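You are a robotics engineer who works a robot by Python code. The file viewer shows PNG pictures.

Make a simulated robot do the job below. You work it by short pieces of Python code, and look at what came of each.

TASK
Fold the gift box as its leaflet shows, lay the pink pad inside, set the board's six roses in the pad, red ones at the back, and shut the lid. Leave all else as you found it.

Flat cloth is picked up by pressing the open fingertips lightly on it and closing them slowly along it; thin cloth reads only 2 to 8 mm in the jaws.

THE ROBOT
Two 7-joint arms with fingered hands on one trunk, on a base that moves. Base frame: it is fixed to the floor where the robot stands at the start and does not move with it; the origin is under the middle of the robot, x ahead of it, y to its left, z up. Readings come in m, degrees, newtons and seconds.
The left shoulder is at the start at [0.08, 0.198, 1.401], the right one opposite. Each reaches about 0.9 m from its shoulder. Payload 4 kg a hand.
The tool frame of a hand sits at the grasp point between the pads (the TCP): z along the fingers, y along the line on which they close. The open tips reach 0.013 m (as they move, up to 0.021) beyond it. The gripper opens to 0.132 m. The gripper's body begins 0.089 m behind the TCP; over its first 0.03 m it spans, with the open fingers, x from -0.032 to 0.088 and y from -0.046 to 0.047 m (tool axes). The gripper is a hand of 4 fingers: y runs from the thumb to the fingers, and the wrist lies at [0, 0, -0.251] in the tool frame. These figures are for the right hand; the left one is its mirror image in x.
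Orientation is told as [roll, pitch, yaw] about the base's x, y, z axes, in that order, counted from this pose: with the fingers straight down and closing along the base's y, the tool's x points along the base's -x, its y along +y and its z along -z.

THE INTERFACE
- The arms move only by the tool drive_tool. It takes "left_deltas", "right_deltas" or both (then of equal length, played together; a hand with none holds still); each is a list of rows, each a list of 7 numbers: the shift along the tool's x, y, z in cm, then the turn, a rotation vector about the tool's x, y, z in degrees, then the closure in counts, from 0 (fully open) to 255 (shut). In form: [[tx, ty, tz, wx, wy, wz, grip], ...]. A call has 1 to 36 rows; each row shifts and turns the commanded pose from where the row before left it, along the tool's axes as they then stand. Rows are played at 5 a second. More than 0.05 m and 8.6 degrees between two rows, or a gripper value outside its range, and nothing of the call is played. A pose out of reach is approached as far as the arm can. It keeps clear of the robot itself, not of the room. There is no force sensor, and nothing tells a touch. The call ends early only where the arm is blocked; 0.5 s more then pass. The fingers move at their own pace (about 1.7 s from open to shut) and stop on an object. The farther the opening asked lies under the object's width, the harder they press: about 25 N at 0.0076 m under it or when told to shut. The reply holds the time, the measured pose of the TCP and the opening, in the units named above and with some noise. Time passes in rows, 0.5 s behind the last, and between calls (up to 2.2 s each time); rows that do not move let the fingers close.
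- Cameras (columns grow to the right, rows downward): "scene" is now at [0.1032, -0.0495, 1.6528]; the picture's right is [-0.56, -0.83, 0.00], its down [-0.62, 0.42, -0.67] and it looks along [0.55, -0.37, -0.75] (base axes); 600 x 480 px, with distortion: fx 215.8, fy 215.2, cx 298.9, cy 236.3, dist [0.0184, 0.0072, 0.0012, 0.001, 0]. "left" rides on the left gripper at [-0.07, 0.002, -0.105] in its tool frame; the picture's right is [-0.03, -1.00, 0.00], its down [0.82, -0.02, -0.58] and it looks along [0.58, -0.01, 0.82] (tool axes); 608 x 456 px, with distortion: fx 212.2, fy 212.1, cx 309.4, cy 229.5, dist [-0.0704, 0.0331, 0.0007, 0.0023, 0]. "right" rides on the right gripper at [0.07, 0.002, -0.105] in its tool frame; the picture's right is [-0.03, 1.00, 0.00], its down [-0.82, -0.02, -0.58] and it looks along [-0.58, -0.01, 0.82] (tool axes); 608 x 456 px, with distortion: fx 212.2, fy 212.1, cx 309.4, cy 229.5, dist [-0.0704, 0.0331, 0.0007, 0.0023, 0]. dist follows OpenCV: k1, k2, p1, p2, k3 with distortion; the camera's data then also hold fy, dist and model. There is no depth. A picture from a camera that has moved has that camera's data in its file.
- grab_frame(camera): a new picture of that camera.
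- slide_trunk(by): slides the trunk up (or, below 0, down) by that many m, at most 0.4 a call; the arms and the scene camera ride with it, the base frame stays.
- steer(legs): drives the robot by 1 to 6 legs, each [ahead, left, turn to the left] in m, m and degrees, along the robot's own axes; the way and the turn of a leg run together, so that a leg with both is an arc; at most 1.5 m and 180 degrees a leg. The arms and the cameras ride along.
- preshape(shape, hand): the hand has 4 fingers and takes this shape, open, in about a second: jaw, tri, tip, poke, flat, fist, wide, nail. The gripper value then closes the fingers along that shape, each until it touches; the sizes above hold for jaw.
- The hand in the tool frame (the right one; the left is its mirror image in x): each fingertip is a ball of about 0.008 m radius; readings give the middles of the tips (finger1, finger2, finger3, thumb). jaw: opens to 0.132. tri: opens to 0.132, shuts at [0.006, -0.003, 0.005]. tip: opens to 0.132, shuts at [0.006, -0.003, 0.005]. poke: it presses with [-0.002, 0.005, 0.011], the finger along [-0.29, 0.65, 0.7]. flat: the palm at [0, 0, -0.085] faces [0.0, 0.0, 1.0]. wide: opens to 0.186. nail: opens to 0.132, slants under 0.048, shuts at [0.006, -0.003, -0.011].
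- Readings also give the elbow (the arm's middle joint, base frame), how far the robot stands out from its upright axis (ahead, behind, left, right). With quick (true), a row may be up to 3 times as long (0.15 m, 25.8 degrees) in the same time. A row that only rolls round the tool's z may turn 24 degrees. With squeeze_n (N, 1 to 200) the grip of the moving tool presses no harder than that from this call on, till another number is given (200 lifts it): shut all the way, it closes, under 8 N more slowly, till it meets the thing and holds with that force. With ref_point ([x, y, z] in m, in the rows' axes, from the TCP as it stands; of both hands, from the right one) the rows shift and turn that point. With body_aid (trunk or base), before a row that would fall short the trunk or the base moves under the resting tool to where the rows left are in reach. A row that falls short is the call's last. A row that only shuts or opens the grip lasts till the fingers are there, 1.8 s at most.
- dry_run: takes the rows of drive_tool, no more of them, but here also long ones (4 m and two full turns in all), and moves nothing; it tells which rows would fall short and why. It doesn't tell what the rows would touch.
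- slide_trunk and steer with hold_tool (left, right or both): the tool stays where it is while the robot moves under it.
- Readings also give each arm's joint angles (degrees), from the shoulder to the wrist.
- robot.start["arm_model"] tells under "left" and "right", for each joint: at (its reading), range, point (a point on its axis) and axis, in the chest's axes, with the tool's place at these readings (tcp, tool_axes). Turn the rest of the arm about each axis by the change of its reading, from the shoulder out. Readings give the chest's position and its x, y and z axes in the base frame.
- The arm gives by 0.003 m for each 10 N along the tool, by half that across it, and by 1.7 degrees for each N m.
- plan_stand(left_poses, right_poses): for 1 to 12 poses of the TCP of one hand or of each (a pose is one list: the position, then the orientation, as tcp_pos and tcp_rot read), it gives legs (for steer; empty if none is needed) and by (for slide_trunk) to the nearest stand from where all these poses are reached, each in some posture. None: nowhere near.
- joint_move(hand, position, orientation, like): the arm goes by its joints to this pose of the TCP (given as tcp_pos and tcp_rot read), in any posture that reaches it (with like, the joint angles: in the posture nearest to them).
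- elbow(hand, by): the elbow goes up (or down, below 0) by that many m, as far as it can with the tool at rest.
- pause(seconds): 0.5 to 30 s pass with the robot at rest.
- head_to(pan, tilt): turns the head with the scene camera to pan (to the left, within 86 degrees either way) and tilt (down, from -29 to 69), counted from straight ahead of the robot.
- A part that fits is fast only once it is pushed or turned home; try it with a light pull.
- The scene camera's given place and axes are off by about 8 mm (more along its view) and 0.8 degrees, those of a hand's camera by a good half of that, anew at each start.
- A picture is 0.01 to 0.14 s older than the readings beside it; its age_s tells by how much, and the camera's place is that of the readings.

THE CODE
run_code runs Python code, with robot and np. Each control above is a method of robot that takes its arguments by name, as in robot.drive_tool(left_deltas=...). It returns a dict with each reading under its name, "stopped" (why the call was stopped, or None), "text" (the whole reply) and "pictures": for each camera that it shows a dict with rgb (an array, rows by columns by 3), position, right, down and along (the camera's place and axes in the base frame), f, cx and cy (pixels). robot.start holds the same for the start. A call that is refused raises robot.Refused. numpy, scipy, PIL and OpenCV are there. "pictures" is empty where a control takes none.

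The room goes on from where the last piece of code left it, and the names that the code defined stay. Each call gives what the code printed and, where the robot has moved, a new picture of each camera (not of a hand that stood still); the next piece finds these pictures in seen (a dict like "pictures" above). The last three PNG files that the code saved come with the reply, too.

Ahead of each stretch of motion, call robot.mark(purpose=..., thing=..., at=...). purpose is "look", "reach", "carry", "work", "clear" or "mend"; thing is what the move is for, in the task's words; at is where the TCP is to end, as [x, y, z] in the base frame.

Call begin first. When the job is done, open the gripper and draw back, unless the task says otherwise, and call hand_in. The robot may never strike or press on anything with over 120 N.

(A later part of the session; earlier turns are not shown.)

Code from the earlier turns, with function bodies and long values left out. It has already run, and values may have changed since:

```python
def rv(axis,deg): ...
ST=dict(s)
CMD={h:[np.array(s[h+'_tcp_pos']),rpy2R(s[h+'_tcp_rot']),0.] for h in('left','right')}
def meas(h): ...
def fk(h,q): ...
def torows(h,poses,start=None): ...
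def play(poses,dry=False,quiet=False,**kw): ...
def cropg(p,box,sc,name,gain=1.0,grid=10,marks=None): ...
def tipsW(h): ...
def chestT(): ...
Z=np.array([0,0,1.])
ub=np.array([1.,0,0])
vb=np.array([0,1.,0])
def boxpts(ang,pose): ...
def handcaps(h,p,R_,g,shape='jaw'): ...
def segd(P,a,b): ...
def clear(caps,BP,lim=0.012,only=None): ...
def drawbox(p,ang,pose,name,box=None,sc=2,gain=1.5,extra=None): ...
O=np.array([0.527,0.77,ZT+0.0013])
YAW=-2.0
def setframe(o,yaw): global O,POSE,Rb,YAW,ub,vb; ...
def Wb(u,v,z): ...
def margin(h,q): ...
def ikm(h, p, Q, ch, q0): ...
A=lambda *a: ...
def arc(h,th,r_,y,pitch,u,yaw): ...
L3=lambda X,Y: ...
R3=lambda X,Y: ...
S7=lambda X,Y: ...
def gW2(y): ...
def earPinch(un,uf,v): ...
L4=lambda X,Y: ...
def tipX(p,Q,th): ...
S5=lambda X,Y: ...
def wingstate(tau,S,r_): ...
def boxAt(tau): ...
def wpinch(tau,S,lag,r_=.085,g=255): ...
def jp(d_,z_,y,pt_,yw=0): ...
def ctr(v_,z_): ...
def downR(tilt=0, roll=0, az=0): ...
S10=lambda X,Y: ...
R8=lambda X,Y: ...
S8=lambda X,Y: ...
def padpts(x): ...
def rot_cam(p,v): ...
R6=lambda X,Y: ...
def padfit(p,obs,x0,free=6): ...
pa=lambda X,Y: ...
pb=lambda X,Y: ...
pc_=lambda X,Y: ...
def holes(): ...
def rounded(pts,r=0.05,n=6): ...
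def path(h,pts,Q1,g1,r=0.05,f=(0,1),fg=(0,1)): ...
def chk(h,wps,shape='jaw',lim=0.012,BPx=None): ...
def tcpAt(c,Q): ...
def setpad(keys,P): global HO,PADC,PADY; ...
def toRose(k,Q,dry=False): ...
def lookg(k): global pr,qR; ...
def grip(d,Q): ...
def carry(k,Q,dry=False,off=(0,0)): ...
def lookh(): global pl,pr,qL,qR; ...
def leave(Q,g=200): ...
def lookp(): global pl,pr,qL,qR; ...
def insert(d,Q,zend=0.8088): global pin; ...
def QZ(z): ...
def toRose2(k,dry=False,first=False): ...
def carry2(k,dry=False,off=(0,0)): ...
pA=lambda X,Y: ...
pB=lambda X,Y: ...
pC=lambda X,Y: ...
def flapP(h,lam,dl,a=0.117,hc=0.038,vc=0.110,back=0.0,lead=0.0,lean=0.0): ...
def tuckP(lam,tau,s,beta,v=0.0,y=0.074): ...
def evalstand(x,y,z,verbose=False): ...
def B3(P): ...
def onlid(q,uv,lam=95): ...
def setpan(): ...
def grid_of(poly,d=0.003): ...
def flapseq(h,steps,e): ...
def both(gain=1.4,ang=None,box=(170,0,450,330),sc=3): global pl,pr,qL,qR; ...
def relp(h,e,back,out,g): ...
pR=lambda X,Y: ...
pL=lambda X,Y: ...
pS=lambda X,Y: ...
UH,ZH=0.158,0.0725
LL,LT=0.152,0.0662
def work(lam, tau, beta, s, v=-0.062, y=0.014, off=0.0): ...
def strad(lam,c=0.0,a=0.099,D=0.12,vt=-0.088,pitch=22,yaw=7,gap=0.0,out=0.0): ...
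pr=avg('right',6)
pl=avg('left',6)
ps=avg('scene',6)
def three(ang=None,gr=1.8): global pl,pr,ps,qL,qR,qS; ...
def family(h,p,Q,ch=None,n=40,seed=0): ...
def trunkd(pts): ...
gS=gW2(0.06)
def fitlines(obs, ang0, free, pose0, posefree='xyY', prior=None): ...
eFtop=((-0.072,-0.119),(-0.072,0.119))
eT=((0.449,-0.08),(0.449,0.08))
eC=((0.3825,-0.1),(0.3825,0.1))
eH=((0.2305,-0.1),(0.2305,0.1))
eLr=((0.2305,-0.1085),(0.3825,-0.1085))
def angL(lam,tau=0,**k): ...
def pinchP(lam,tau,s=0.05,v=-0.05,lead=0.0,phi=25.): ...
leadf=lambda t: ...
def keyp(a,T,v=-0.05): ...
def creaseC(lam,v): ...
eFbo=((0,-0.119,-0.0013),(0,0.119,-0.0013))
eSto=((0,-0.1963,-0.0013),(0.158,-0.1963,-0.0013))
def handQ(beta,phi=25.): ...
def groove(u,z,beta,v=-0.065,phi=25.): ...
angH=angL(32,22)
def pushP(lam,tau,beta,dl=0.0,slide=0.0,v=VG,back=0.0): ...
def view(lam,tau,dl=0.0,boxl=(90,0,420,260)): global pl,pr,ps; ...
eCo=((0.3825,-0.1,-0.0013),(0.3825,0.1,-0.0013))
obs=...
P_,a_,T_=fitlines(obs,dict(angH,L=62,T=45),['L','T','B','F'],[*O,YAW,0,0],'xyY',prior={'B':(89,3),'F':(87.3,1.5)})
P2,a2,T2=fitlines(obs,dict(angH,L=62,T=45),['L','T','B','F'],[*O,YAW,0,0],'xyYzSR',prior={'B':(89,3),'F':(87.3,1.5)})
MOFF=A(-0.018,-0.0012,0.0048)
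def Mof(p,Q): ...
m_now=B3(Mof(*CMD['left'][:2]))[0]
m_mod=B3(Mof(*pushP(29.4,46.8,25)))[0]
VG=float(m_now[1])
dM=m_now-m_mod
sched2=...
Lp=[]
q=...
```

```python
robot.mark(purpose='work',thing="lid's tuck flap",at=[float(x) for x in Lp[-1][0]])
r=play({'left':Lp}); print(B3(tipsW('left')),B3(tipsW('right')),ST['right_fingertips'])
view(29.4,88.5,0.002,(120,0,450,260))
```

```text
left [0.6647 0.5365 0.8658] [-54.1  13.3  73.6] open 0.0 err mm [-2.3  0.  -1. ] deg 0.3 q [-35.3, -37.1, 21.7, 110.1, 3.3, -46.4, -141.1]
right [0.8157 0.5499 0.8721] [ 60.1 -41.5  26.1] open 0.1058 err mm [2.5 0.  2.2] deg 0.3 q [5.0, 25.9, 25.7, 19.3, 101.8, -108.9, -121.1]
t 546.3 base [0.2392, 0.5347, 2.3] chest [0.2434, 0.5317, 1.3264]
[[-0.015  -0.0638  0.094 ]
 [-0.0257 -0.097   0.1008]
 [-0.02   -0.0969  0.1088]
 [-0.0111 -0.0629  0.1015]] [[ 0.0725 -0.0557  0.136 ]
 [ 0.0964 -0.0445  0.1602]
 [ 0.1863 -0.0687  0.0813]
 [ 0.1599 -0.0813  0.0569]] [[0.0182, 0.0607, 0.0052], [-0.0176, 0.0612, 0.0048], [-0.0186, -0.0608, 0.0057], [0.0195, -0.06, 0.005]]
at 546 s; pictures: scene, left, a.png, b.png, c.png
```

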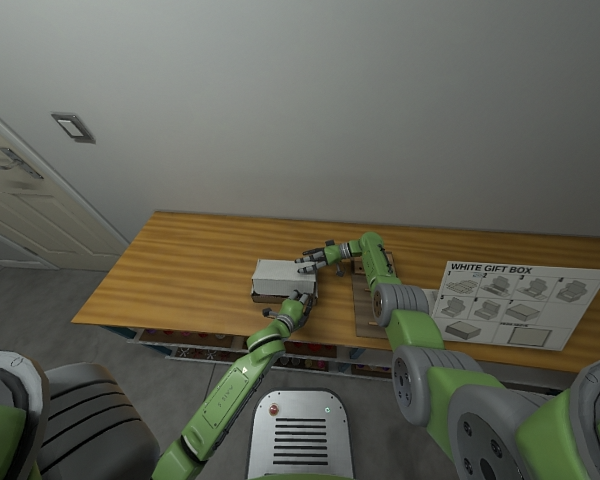

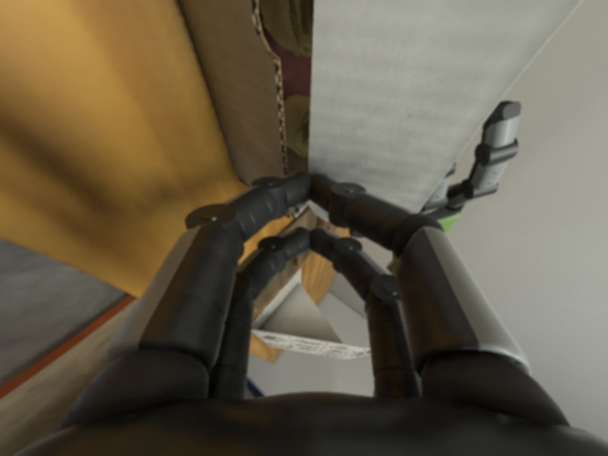

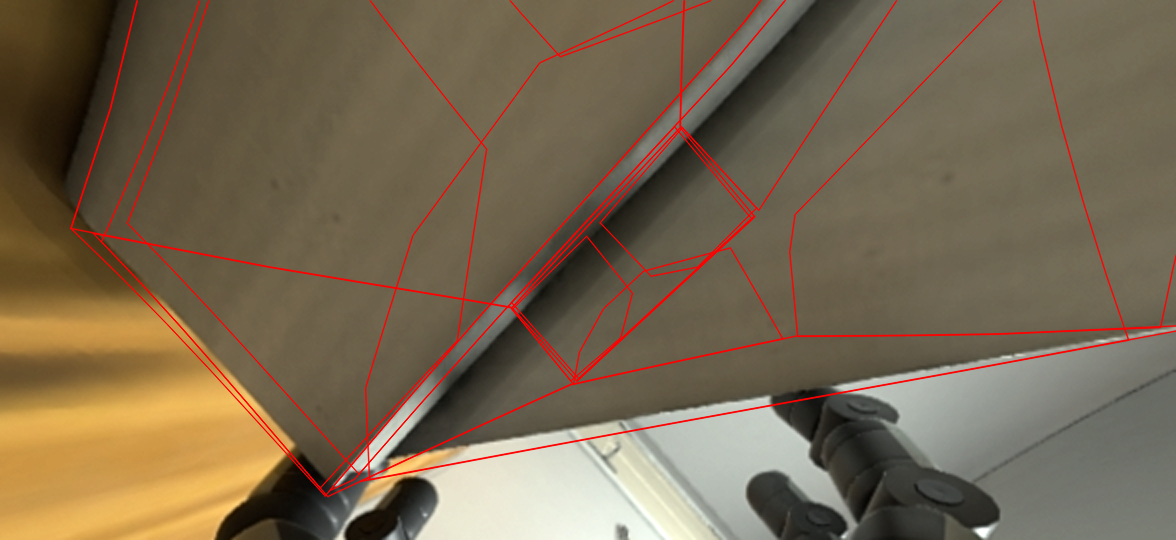

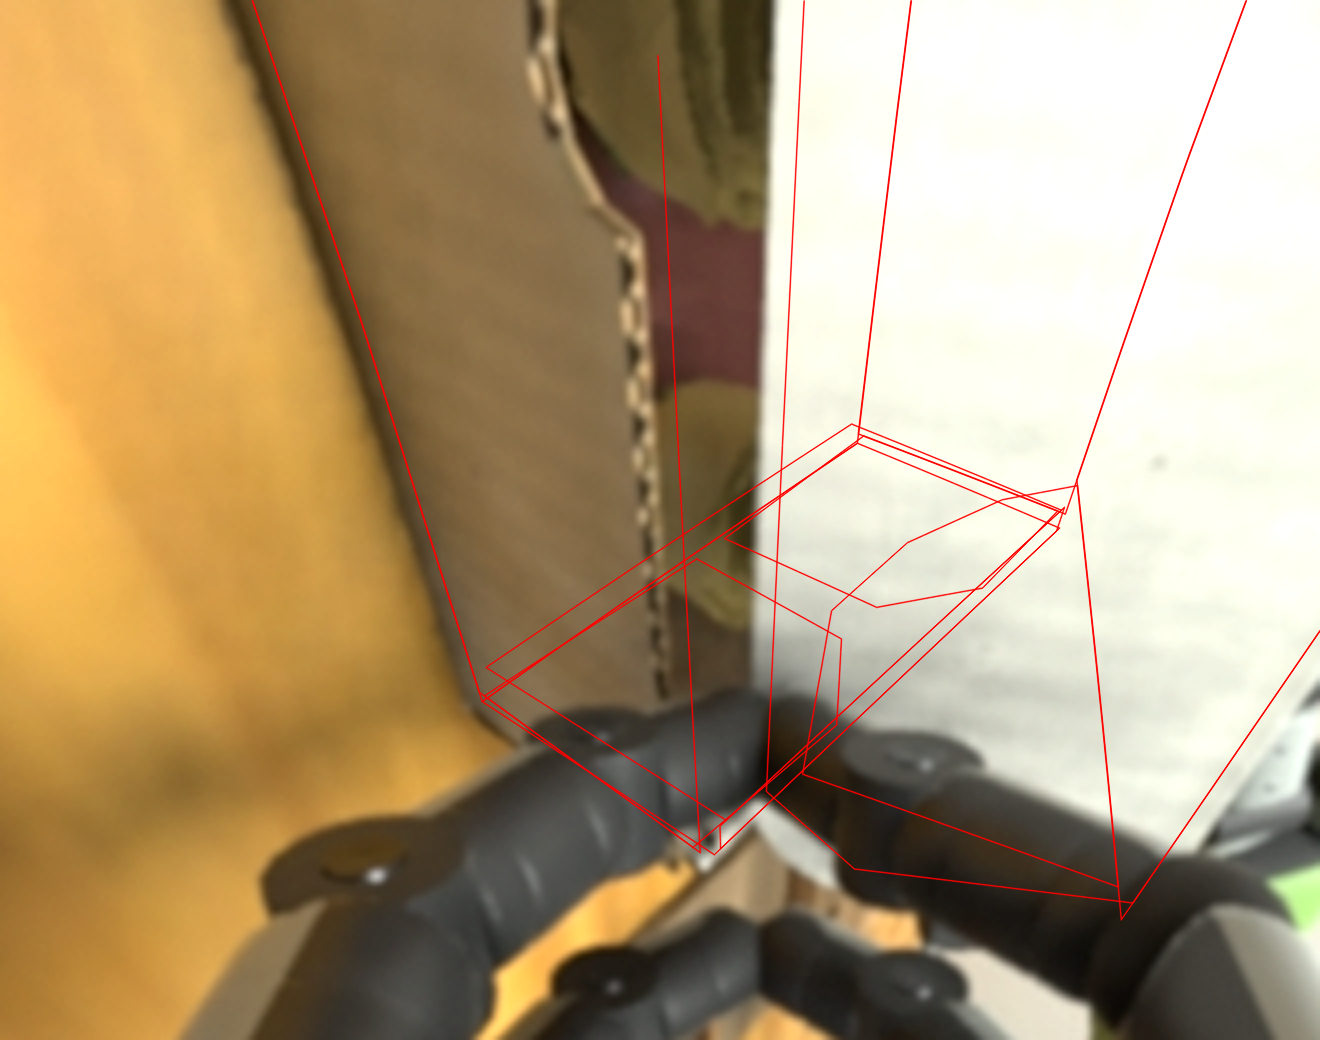

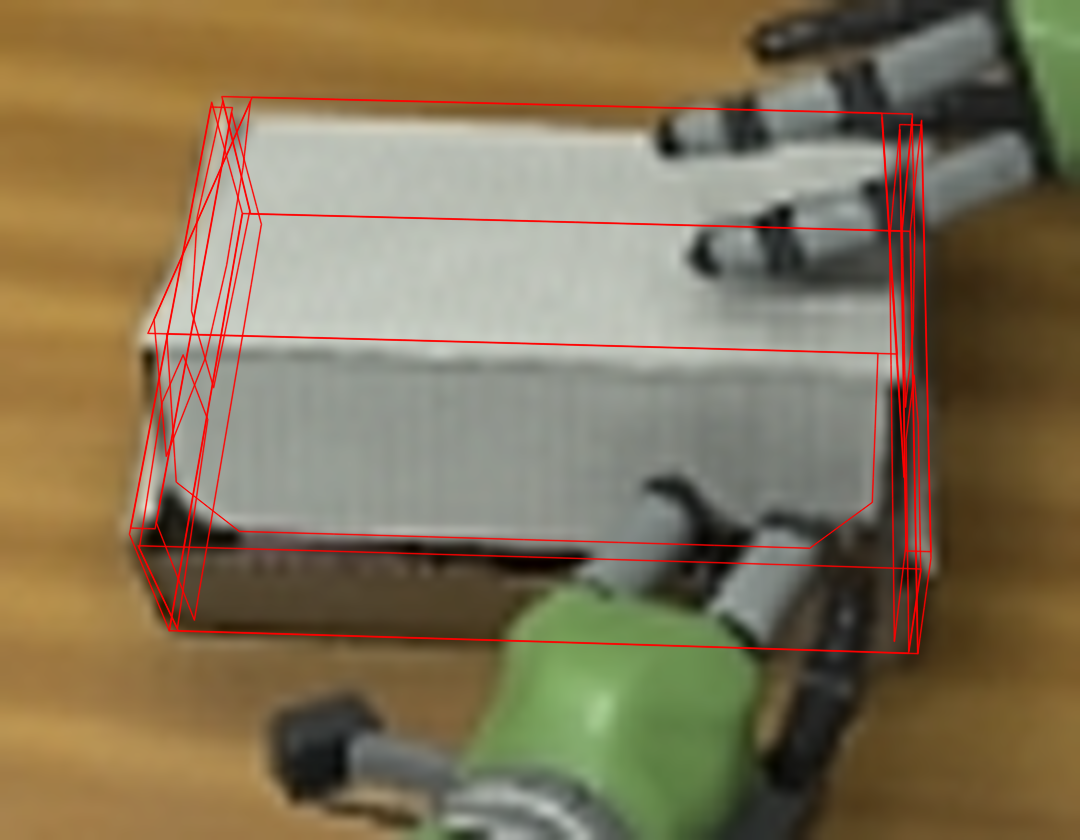

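```python
cropg(pr,(20,0,608,270),2,'a.png',1.9,20)
cropg(pl,(150,0,608,250),3,'b.png',1.25,20)
cropg(ps,(240,250,330,320),12,'c.png',1.3,10)
```

```text
at 546 s; pictures: a.png, b.png, c.png
```

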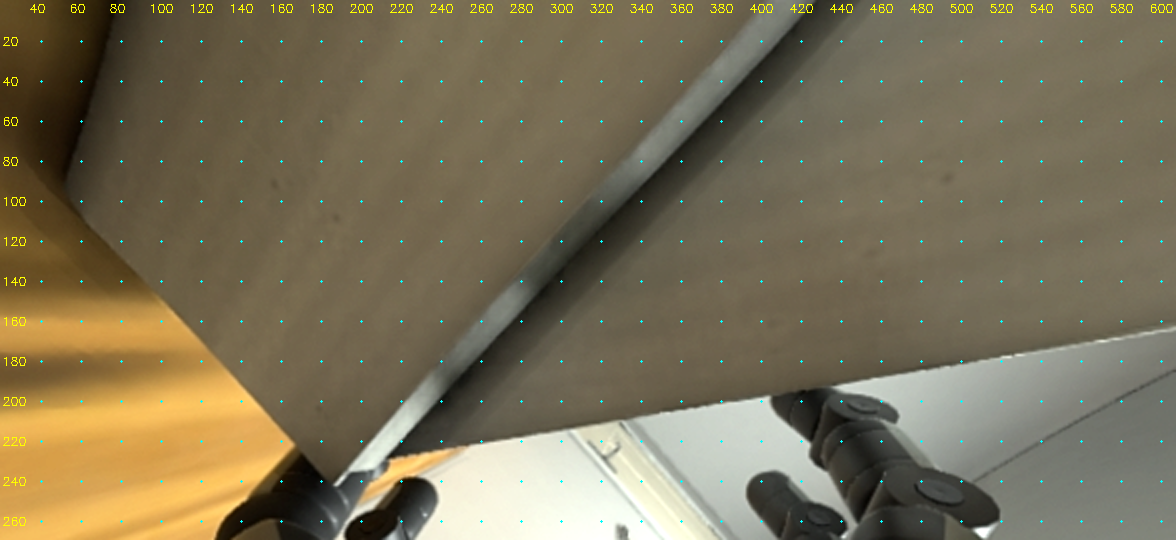

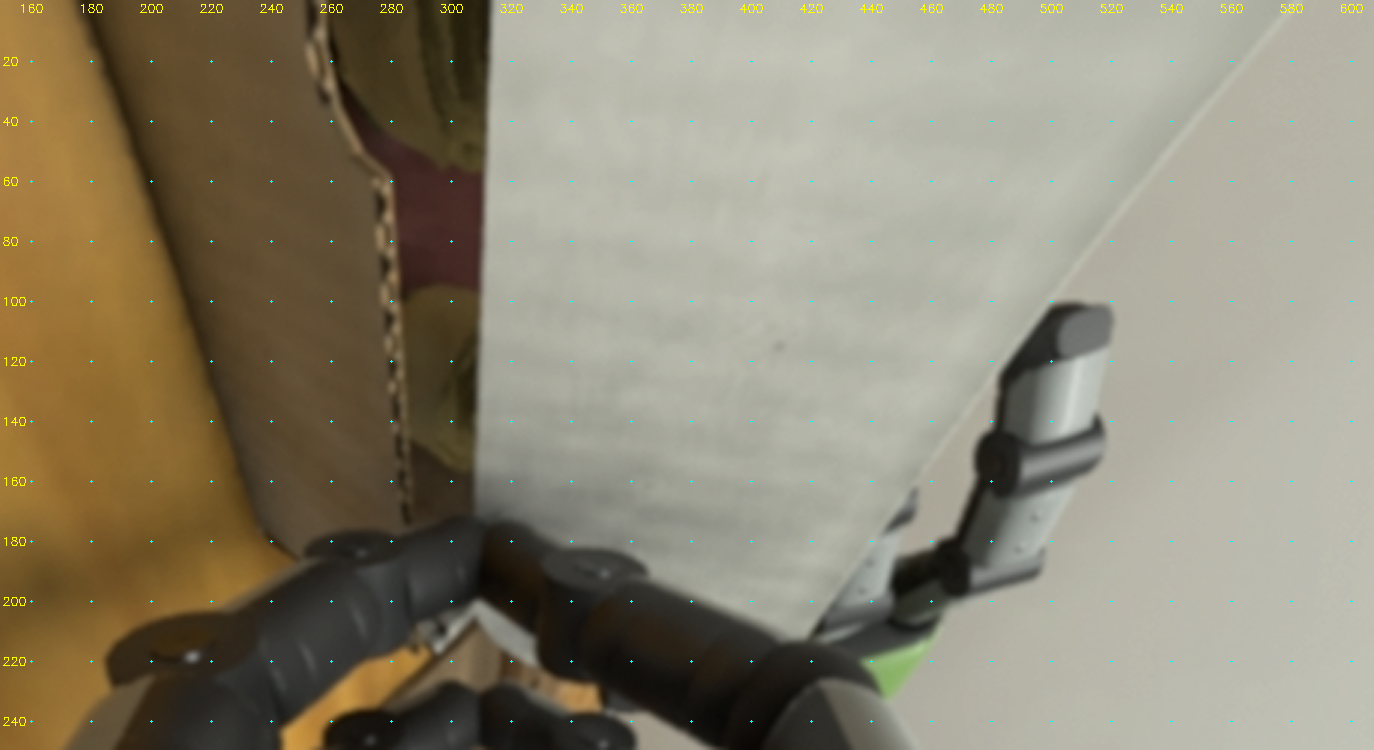

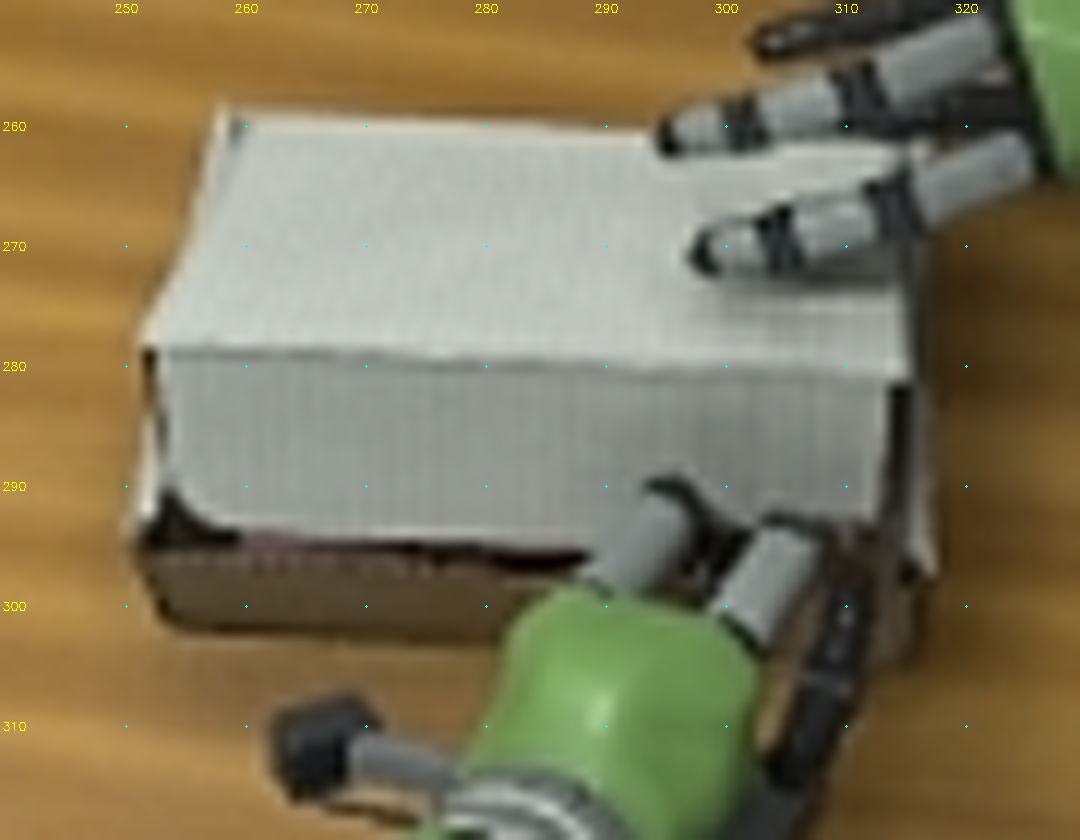

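```python
eTo=((0.449,-0.08,-0.0013),(0.449,0.08,-0.0013))
obs=[(pr,'Sr',((0.158,-0.122,-0.0013),),[(53,93)]),(pr,'Sr',((0.158,-0.1963,-0.0013),),[(186,241)]),(pr,'Sr',eSto,[(396,0),(266,150)]),
     (pr,'L',eLr,[(220,227),(380,200),(600,164)]),
     (pl,'F',eFtop,[(277.5,65),(281,120),(285,170)]),(pl,'F',eFbo,[(176,3),(207,85),(235,170)]),(pl,'T',eTo,[(313,5),(310.5,80),(307.5,165)]),
     (pl,'L',eCo,[(581,3),(500,96),(422,209)]),
     (ps,'L',eC,[(256,278.4),(310,280.9)]),(ps,'L',eH,[(263,259.3),(292,260.6)]),(ps,'T',eT,[(260,294),(286,295.3)]),(ps,'L',((0.3825,0.1085),),[(251.6,278.2)]),(ps,'L',((0.3825,-0.1085),),[(315,281)]),(ps,'F',((-0.072,0.119),),[(251,295)])]
P_,a_,T_=fitlines(obs,dict(angH,L=62,T=88),['L','T','B','F'],[*O,YAW,0,0],'xyY',prior={'B':(89,3),'F':(87.3,1.5)})
P2,a2,T2=fitlines(obs,dict(angH,L=62,T=88),['L','T','B','F'],[*O,YAW,0,0],'xyYzSR',prior={'B':(89,3),'F':(87.3,1.5)})
setframe(P_[:3],P_[3]); keyp(a_,T_,-0.06); keyp(a2,T2,-0.06); print(B3(tipsW('left')),B3(tipsW('right')))
p,Q=meas('right'); print((POSE[:3,:3].T@Q).round(2).T)
for c in handcaps('right',p,Q,gS,'wide'):
    cc=clear([c],boxpts(a_,T_),0.008,only=['B','L','T','Sr','Rr','Dr'])
    if cc: print('   ',cc)
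drawbox(pl,a_,T_,'b.png',(150,0,608,250),3,1.25)
```

```text
pose [0.6818 0.6158 0.7615 0.3066 0.     0.    ] {'L': 60.8, 'T': 87.5, 'B': 89.0, 'F': 87.3} lam 30.2 
res [[-3.0, 4.5], [1.6, 1.3], [4.2, 1.7], [-1.3, 0.6, 2.3], [0.3, -0.3, -0.1], [2.7, 4.2, 3.9], [-0.2, -0.1, -0.3], [-0.3, -2.1, 1.0], [-0.1, -0.3], [-0.3, -0.5], [0.6, 0.5], [-0.2, -0.1], [-0.5, -0.3], [-0.3, 0.6]]
pose [0.6819 0.6157 0.7613 0.8992 0.2616 0.1808] {'L': 60.5, 'T': 86.1, 'B': 89.2, 'F': 87.0} lam 30.3 
res [[-0.5, 6.1], [-0.2, 0.2], [2.3, -0.5], [0.0, 0.9, 1.7], [0.5, -0.3, -0.4], [2.7, 3.9, 3.1], [-0.3, -0.4, -0.8], [0.3, -1.5, 1.8], [-0.0, -0.5], [-0.2, -0.5], [0.8, 0.5], [-0.1, 0.0], [-0.5, -0.5], [-0.3, 0.8]]
H [[ 0.1593 -0.06    0.0725]] C [[ 0.0279 -0.06    0.149 ]] E [[-0.008  -0.06    0.0931]] Ftop [[-0.0034 -0.06    0.0719]]
H [[ 0.16   -0.0586  0.0713]] C [[ 0.0291 -0.0602  0.1486]] E [[-0.0085 -0.0604  0.0937]] Ftop [[-0.0028 -0.0603  0.0715]]
[[-0.0111 -0.0648  0.094 ]
 [-0.0214 -0.0981  0.1008]
 [-0.0158 -0.0979  0.1088]
 [-0.0073 -0.0638  0.1015]] [[ 0.0763 -0.0556  0.136 ]
 [ 0.1001 -0.0442  0.1602]
 [ 0.1902 -0.0673  0.0813]
 [ 0.164  -0.0802  0.0569]]
[[-0.67 -0.33 -0.66]
 [-0.73  0.2   0.65]
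 [-0.08  0.92 -0.37]]
    {'L': (7.8, '+f3')}
    {'B': (2.7, '+t1'), 'Sr': (1.3, '+t1'), 'Rr': (2.7, '+t1')}
    {'B': (-2.2, '+t2'), 'L': (-1.3, '+t2'), 'Dr': (1.6, '+t2'), 'Sr': (-0.9, '+t2'), 'Rr': (0.9, '+t2')}
    {'B': (-1.3, '+t3'), 'L': (1.6, '+t3'), 'Dr': (5.0, '+t3'), 'Rr': (7.6, '+t3')}
at 546 s; pictures: b.png
```

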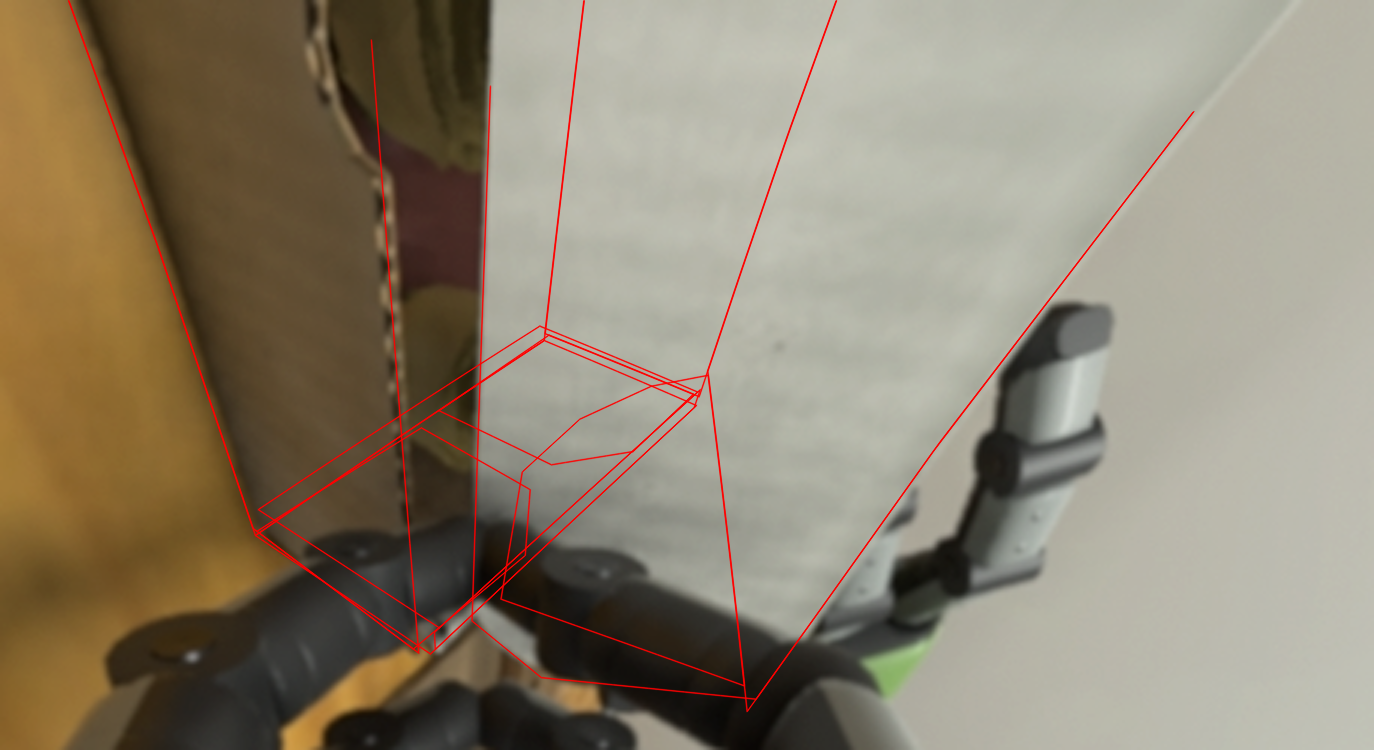

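```python
angH.update(B=89,F=87.3); UH=0.1593
pR0,QR0,_=CMD['right']; tR=tipsW('right'); pm,Qm=meas('right')
TL=Qm.T@(tR[0]-pm); TB=Qm.T@(tR[3]-pm); tl0=B3(tR[0])[0]; tb0=B3(tR[3])[0]
Hh=np.array([UH,ZH]); r2=np.array([tl0[0],tl0[2]])-Hh; l0=np.radians(30.2); a0=r2@np.array([-np.cos(l0),np.sin(l0)]); print('a',a0,'gap',r2@np.array([np.sin(l0),np.cos(l0)])-0.00935)
D2=np.hypot(tl0[0]-tb0[0],tl0[2]-tb0[2]); th0=np.arctan2(tl0[2]-tb0[2],tb0[0]-tl0[0])
def lidR(lam,c=0.0,du=0.0,da=0.0):
    l=np.radians(lam); t=Hh+(a0+da)*np.array([-np.cos(l),np.sin(l)])+(0.00935+c)*np.array([np.sin(l),np.cos(l)])
    th=np.arccos(min(1,(tb0[0]+du-t[0])/D2)); R_=rv(vb,np.degrees(th-th0)); T0=Wb(*tl0); T1=Wb(t[0],tl0[1],t[1])
    return T1+R_@(pR0-T0),R_@QR0
q=np.array(ST['right_joint angles']); err=pm-pR0
for lam,c,du in[(30.2,0.0038,0),(30.2,0,0),(25,0,0),(20,0,0),(15,0,0.001),(10,0,0.002),(5,0,0.003),(0,0,0.004),(-2,0,0.004)]:
    p,Q=lidR(lam,c,du); q,e=ikm('right',p,Q,chestT(),q); caps=handcaps('right',p+err,Q,50,'jaw'); BP=boxpts(angL(lam,95),POSE)
    print(lam,B3([p+err+Q@TL,p+err+Q@TB]).ravel(),margin('right',q).min().round(),round(e,1),clear([c_ for c_ in caps if c_[0][1]=='t'],BP,0.006,only=['B','Sr','L']),clear([c_ for c_ in caps if c_[0][1]!='t'],BP,0.015,only=['L','Sr','Rr','Dr']),clear(caps,BP,0.04).get('bench'))
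print(ST['left_fingertips'])
```

```text
a 0.10367657517317741 gap 0.0037807943537507653
30.2 [ 0.0764 -0.0556  0.1363  0.1638 -0.0803  0.0567] 25.0 0.0 {'B': (-2.3, '+t3'), 'L': (-1.1, '+t2'), 'Sr': (-0.9, '+t2')} {'L': (4.5, '+f3')} None
30.2 [ 0.0745 -0.0556  0.1329  0.1638 -0.0803  0.0556] 27.0 0.0 {'B': (-2.7, '+t2'), 'L': (-1.0, '+t2'), 'Sr': (-1.5, '+t2')} {'L': (0.7, '+f3')} None
25 [ 0.0695 -0.0556  0.1248  0.164  -0.0803  0.0538] 32.0 0.0 {'B': (-3.8, '+t2'), 'L': (-1.0, '+t2'), 'Sr': (-2.9, '+t2')} {'L': (0.7, '+f3')} None
20 [ 0.0655 -0.0556  0.1167  0.1641 -0.0803  0.0517] 37.0 0.0 {'B': (-4.8, '+t2'), 'L': (-0.4, '+t2'), 'Sr': (-4.2, '+t1')} {'L': (0.6, '+f3')} None
15 [ 0.0621 -0.0556  0.1081  0.1654 -0.0803  0.0506] 41.0 0.0 {'B': (-4.9, '+t2'), 'L': (0.2, '+t2'), 'Sr': (-4.6, '+t1')} {'L': (0.5, '+f3')} None
10 [ 0.0596 -0.0556  0.0993  0.1666 -0.0803  0.0492] 38.0 0.0 {'B': (-4.8, '+t2'), 'L': (1.2, '+t2'), 'Sr': (-4.7, '+t1')} {'L': (0.3, '+f3')} None
5 [ 0.0577 -0.0556  0.0904  0.1678 -0.0803  0.0473] 34.0 0.0 {'B': (-4.9, '+t2'), 'L': (2.6, '+t2'), 'Sr': (-4.9, '+t1')} {'L': (0.1, '+f3')} None
0 [ 0.0567 -0.0556  0.0813  0.1689 -0.0803  0.0444] 31.0 0.0 {'B': (-4.7, '+t2'), 'L': (5.0, '+t2'), 'Sr': (-4.9, '+t1')} {'L': (-0.0, '+f3')} (39.1, '+t3')
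-2 [ 0.0564 -0.0556  0.0776  0.169  -0.0803  0.0416] 31.0 0.0 {'B': (-4.8, '+t2'), 'Sr': (-5.0, '+t1')} {'L': (-0.1, '+f3'), 'Sr': (14.1, '+f1'), 'Rr': (12.7, '+f1')} (36.3, '+t3')
[[-0.0176, 0.004, 0.0054], [0.0179, 0.0053, 0.006], [0.018, -0.0045, 0.0055], [-0.0178, -0.0043, 0.0036]]
at 546 s; pictures: none, as the robot has not moved
```

```python
pL0,QL0,_=CMD['left']; pm_,Qm_=meas('left'); BO=A(-0.0178,-0.0043,0.0045); ball_m=B3(pm_+Qm_@BO)[0]; errL=pm_+Qm_@BO-(pL0+QL0@BO); print(ball_m,errL)
def ballP(u,z,beta):
    Q,_=handQ(beta,22); return Wb(u,ball_m[1],z)-errL-Q@BO,Q
steps=[(-0.0050,0.1005,39.5,30.2,0.0035,0),(-0.0015,0.0990,42,30.2,0.0025,0),(0.0020,0.0977,45,30.2,0.001,0),(0.0045,0.0967,47.5,29.8,0,0),(0.0052,0.0957,49,28.3,0,0.0005),
       (0.0050,0.0943,50.5,26,0,0.0013),(0.0045,0.093,52,23.7,0,0.002),(0.004,0.092,53,21.5,0,0.0027),(0.0037,0.0915,53.5,20,0,0.003),(0.0037,0.0915,53.5,19.5,0,0.003)]
Lp=[];Rp=[]; q=np.array(ST['left_joint angles'])
for u,z,be,lam,c,du in steps:
    p,Q=ballP(u,z,be); Lp.append((p,Q,255)); pr_,Qr_=lidR(lam,c,du); Rp.append((pr_,Qr_,gS)); q,e=ikm('left',p,Q,chestT(),q)
    Cc=Hh+LL*np.array([-np.cos(np.radians(lam)),np.sin(np.radians(lam))]); w=Cc-np.array([u,z]); el=np.degrees(np.arctan2(w[1],w[0])+np.arcsin(0.0075/np.linalg.norm(w))); E=Cc-LT*np.array([np.cos(np.radians(el)),np.sin(np.radians(el))])
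    cl=handcaps('left',p+errL,Q,255,'wide'); BP=boxpts(angL(lam,lam+el),POSE); cr=handcaps('right',pr_,Qr_,50,'jaw')
    hh=min(segd(np.linspace(a,b,6),a2_,b2).min()-r1-r2_ for n1,a,b,r1 in cl for n2,a2_,b2,r2_ in cr)
    print(lam,'tau',round(lam+el),'E',E.round(4),'s',np.linalg.norm(w).round(3),margin('left',q).min().round(),clear(cl,BP,0.012,only=['F','Sr']),clear([c_ for c_ in cl if c_[0] not in('-t3','-f3')],BP,0.012,only=['T','L']),round(hh,3))
print(np.array(torows('left',Lp)).round(1)); print(np.array(torows('right',Rp)).round(1))
```

```text
[-0.0066 -0.0642  0.101 ] [-0.0024  0.0001 -0.001 ]
30.2 tau 93 E [-0.002   0.0899] s 0.059 27.0 {'F': (11.5, '-f3')} {'T': (6.8, '-t2')} 0.062
30.2 tau 97 E [0.002  0.0881] s 0.058 26.0 {'F': (9.3, '-f3')} {'T': (4.5, '-t2')} 0.057
30.2 tau 101 E [0.006  0.0865] s 0.057 26.0 {'F': (7.7, '-f3')} {'T': (1.9, '-t2')} 0.052
29.8 tau 103 E [0.0087 0.0845] s 0.056 26.0 {'F': (6.8, '-f3')} {'T': (-0.2, '-t2')} 0.047
28.3 tau 104 E [0.009  0.0804] s 0.053 27.0 {'F': (6.0, '-f3')} {'L': (9.3, '-t2'), 'T': (-1.6, '-t2')} 0.044
26 tau 103 E [0.0083 0.0745] s 0.048 28.0 {'F': (4.9, '-f3')} {'L': (5.0, '-t2'), 'T': (-2.9, '-t2')} 0.041
23.7 tau 103 E [0.0074 0.0686] s 0.043 28.0 {'F': (3.9, '-f3')} {'L': (1.4, '-t2'), 'T': (-4.0, '-t2')} 0.039
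21.5 tau 102 E [0.0066 0.063 ] s 0.039 29.0 {'F': (3.1, '-f3')} {'L': (-1.4, '-t2'), 'T': (-5.0, '-t2')} 0.037
20 tau 101 E [0.0062 0.0591] s 0.035 29.0 {'F': (2.8, '-f3')} {'L': (-3.0, '-t2'), 'T': (-5.6, '-t2')} 0.036
19.5 tau 101 E [0.0062 0.0578] s 0.034 29.0 {'F': (2.8, '-f3')} {'L': (-3.5, '-t2'), 'T': (-5.5, '-t2')} 0.035
[[ -0.1  -0.1   0.1  -1.5   0.5  -0.2 255. ]
 [ -0.1  -0.2   0.3  -2.3  -0.   -0.9 255. ]
 [ -0.1  -0.2   0.3  -2.8   0.   -1.1 255. ]
 [ -0.1  -0.2   0.2  -2.3   0.   -0.9 255. ]
 [ -0.   -0.    0.1  -1.4   0.   -0.6 255. ]
 [ -0.    0.1   0.1  -1.4   0.   -0.6 255. ]
 [ -0.    0.1   0.1  -1.4  -0.   -0.6 255. ]
 [ -0.    0.1   0.   -0.9  -0.   -0.4 255. ]
 [ -0.    0.    0.   -0.5   0.   -0.2 255. ]
 [  0.    0.    0.    0.    0.    0.  255. ]]
[[  0.   -0.    0.    0.   -0.   -0.1 107.9]
 [  0.1  -0.    0.    0.1  -0.1  -0.3 107.9]
 [  0.1  -0.    0.    0.2  -0.1  -0.5 107.9]
 [  0.1  -0.    0.    0.2  -0.1  -0.6 107.9]
 [  0.1   0.    0.    0.5  -0.3  -1.4 107.9]
 [  0.2   0.    0.1   0.8  -0.5  -2.2 107.9]
 [  0.2   0.    0.1   0.8  -0.5  -2.2 107.9]
 [  0.2   0.    0.    0.7  -0.5  -2.1 107.9]
 [  0.1   0.    0.    0.5  -0.3  -1.3 107.9]
 [  0.    0.    0.    0.1  -0.1  -0.3 107.9]]
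at 546 s; pictures: none, as the robot has not moved
```

```python
steps=[(-0.0048,0.1003,38,30.2,0.0035,0),(-0.0015,0.0987,38,30.2,0.0025,0),(0.0020,0.0973,38,30.2,0.001,0),(0.0045,0.0963,38,29.8,0,0),(0.0052,0.0953,37.5,28.3,0,0.0005),
       (0.0050,0.0942,37,26,0,0.0013),(0.0045,0.0932,36.5,23.7,0,0.002),(0.004,0.0925,36,21.5,0,0.0027),(0.0037,0.092,36,20,0,0.003),(0.0037,0.092,36,19.5,0,0.003)]
Lp=[];Rp=[]
for u,z,be,lam,c,du in steps:
    p,Q=ballP(u,z,be); Lp.append((p,Q,255)); pr_,Qr_=lidR(lam,c,du); Rp.append((pr_,Qr_,gS))
    Cc=Hh+LL*np.array([-np.cos(np.radians(lam)),np.sin(np.radians(lam))]); w=Cc-np.array([u,z]); el=np.degrees(np.arctan2(w[1],w[0])+np.arcsin(0.0075/np.linalg.norm(w)))
    cl=handcaps('left',p+errL,Q,255,'wide'); BP=boxpts(angL(lam,lam+el),POSE)
    print(lam,clear(cl,BP,0.012,only=['F','Sr']),clear([c_ for c_ in cl if c_[0] not in('-t3','-f3')],BP,0.012,only=['T','L']))
robot.mark(purpose='work',thing='lid: tuck behind the front wall',at=[float(x) for x in Lp[-1][0]])
r=play({'left':Lp,'right':Rp}); print(B3(tipsW('left')),B3(tipsW('right')),ST['right_fingertips'])
view(20.5,101,0.0,(120,0,450,260))
```

```text
30.2 {'F': (11.0, '-f3')} {'T': (7.2, '-t2')}
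30.2 {'F': (8.3, '-f3')} {'T': (5.9, '-t2')}
30.2 {'F': (6.2, '-f3')} {'T': (4.5, '-t2')}
29.8 {'F': (4.9, '-f3')} {'T': (3.5, '-t2')}
28.3 {'F': (3.8, '-f3')} {'T': (2.9, '-t2')}
26 {'F': (2.6, '-f3')} {'T': (2.4, '-t2')}
23.7 {'F': (1.6, '-f3')} {'L': (11.0, '-t2'), 'T': (2.0, '-t2')}
21.5 {'F': (0.9, '-f3')} {'L': (7.9, '-t2'), 'T': (1.7, '-t2')}
20 {'F': (0.4, '-f3')} {'L': (5.7, '-t2'), 'T': (1.4, '-t2')}
19.5 {'F': (0.4, '-f3')} {'L': (4.8, '-t2'), 'T': (1.3, '-t2')}
left [0.6744 0.5356 0.8565] [-55.8  12.8  72.7] open 0.0 err mm [-2.6 -1.  -0.9] deg 0.5 q [-33.7, -35.2, 20.3, 107.4, 3.3, -42.0, -144.9]
right [0.8077 0.5492 0.8637] [ 52.2 -51.9  31.8] open 0.1065 err mm [ 1.6 -0.6  1.8] deg 0.4 q [5.1, 16.3, 30.2, 28.2, 100.9, -105.3, -130.2]
t 548.8 base [0.2392, 0.5347, 2.3] chest [0.2421, 0.5314, 1.3258]
[[-0.001  -0.0658  0.0849]
 [-0.0118 -0.099   0.0914]
 [-0.0062 -0.0984  0.1001]
 [ 0.0003 -0.0638  0.0915]] [[ 0.064  -0.0567  0.1165]
 [ 0.0827 -0.045   0.1441]
 [ 0.187  -0.068   0.085 ]
 [ 0.1682 -0.0806  0.0561]] [[0.0177, 0.0614, 0.0044], [-0.0176, 0.0612, 0.0048], [-0.0186, -0.0608, 0.0057], [0.0181, -0.0614, 0.005]]
at 549 s; pictures: scene, right, left, a.png, b.png, c.png
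```

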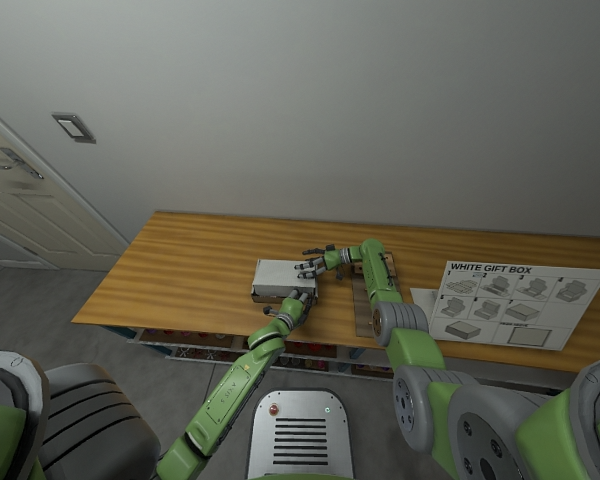

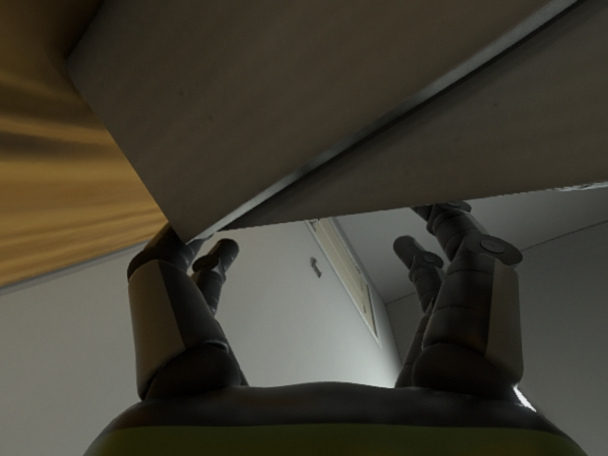

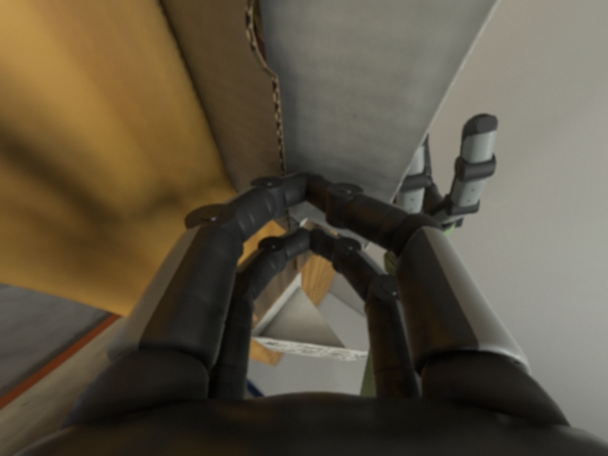

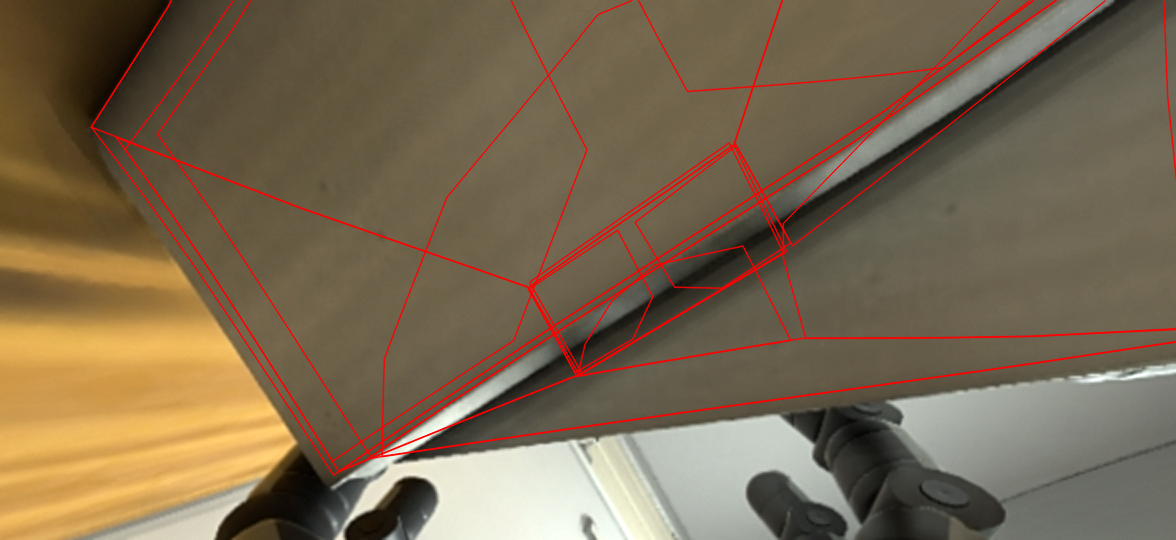

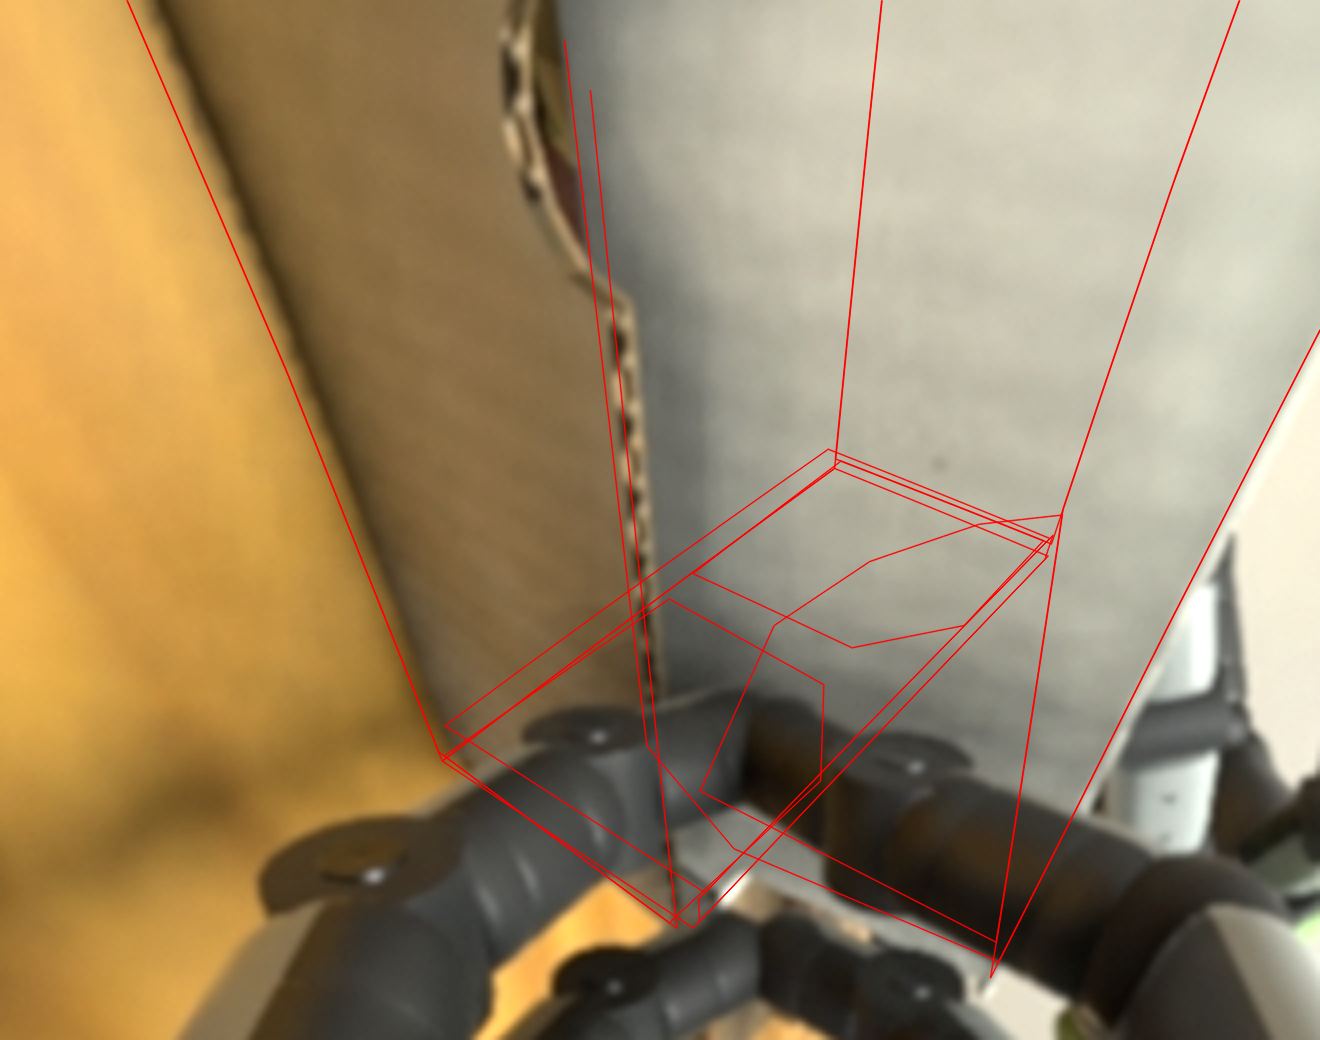

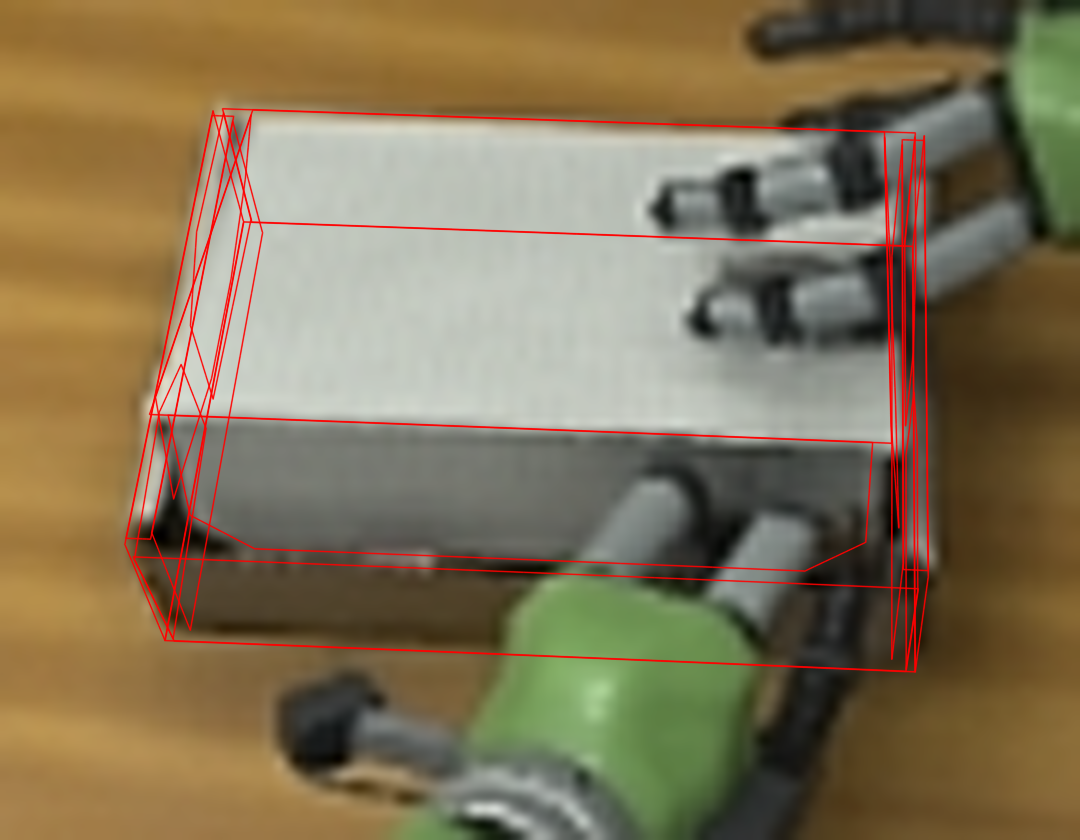

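```python
cropg(pr,(20,0,608,270),2,'a.png',2.0,20)
cropg(pl,(140,0,520,250),3,'b.png',1.5,20)
cropg(ps,(240,250,330,320),12,'c.png',1.3,10)
obs=[(pr,'Sr',((0.158,-0.1963,-0.0013),),[(187,243)]),(pr,'L',eLr,[(225,229),(380,209),(590,184)]),
     (pl,'F',eFtop,[(275,80),(279,130),(283,170)]),(pl,'F',eFbo,[(159,3),(195,85),(229,185)]),(pl,'T',eTo,[(259.5,5),(265.5,62)]),
     (pl,'L',eCo,[(497,3),(445,92),(393,200)]),
     (ps,'L',eC,[(256,285),(310,287.2)]),(ps,'L',eH,[(263,259.6),(292,260.9)])]
P_,a_,T_=fitlines(obs,dict(angH,L=70,T=100),['L','T','B','F'],[*O,YAW,0,0],'xyY',prior={'B':(89,2),'F':(87.3,1.0)})
keyp(a_,T_,-0.06)
```

```text
pose [0.6851 0.6178 0.7615 1.5222 0.     0.    ] {'L': 73.1, 'T': 94.7, 'B': 86.5, 'F': 85.0} lam 20.3 
res [[-0.7, -0.7], [-0.4, 0.9, 2.6], [0.7, -0.6, -1.1], [0.5, 1.5, -3.4], [0.6, -0.6], [-0.5, -2.2, 0.4], [-1.0, -1.7], [-1.0, -1.5]]
H [[ 0.1669 -0.0545  0.0724]] C [[ 0.0244 -0.0575  0.1252]] E [[ 0.0065 -0.0579  0.0611]] Ftop [[-0.0017 -0.058   0.0717]]
at 549 s; pictures: a.png, b.png, c.png
```

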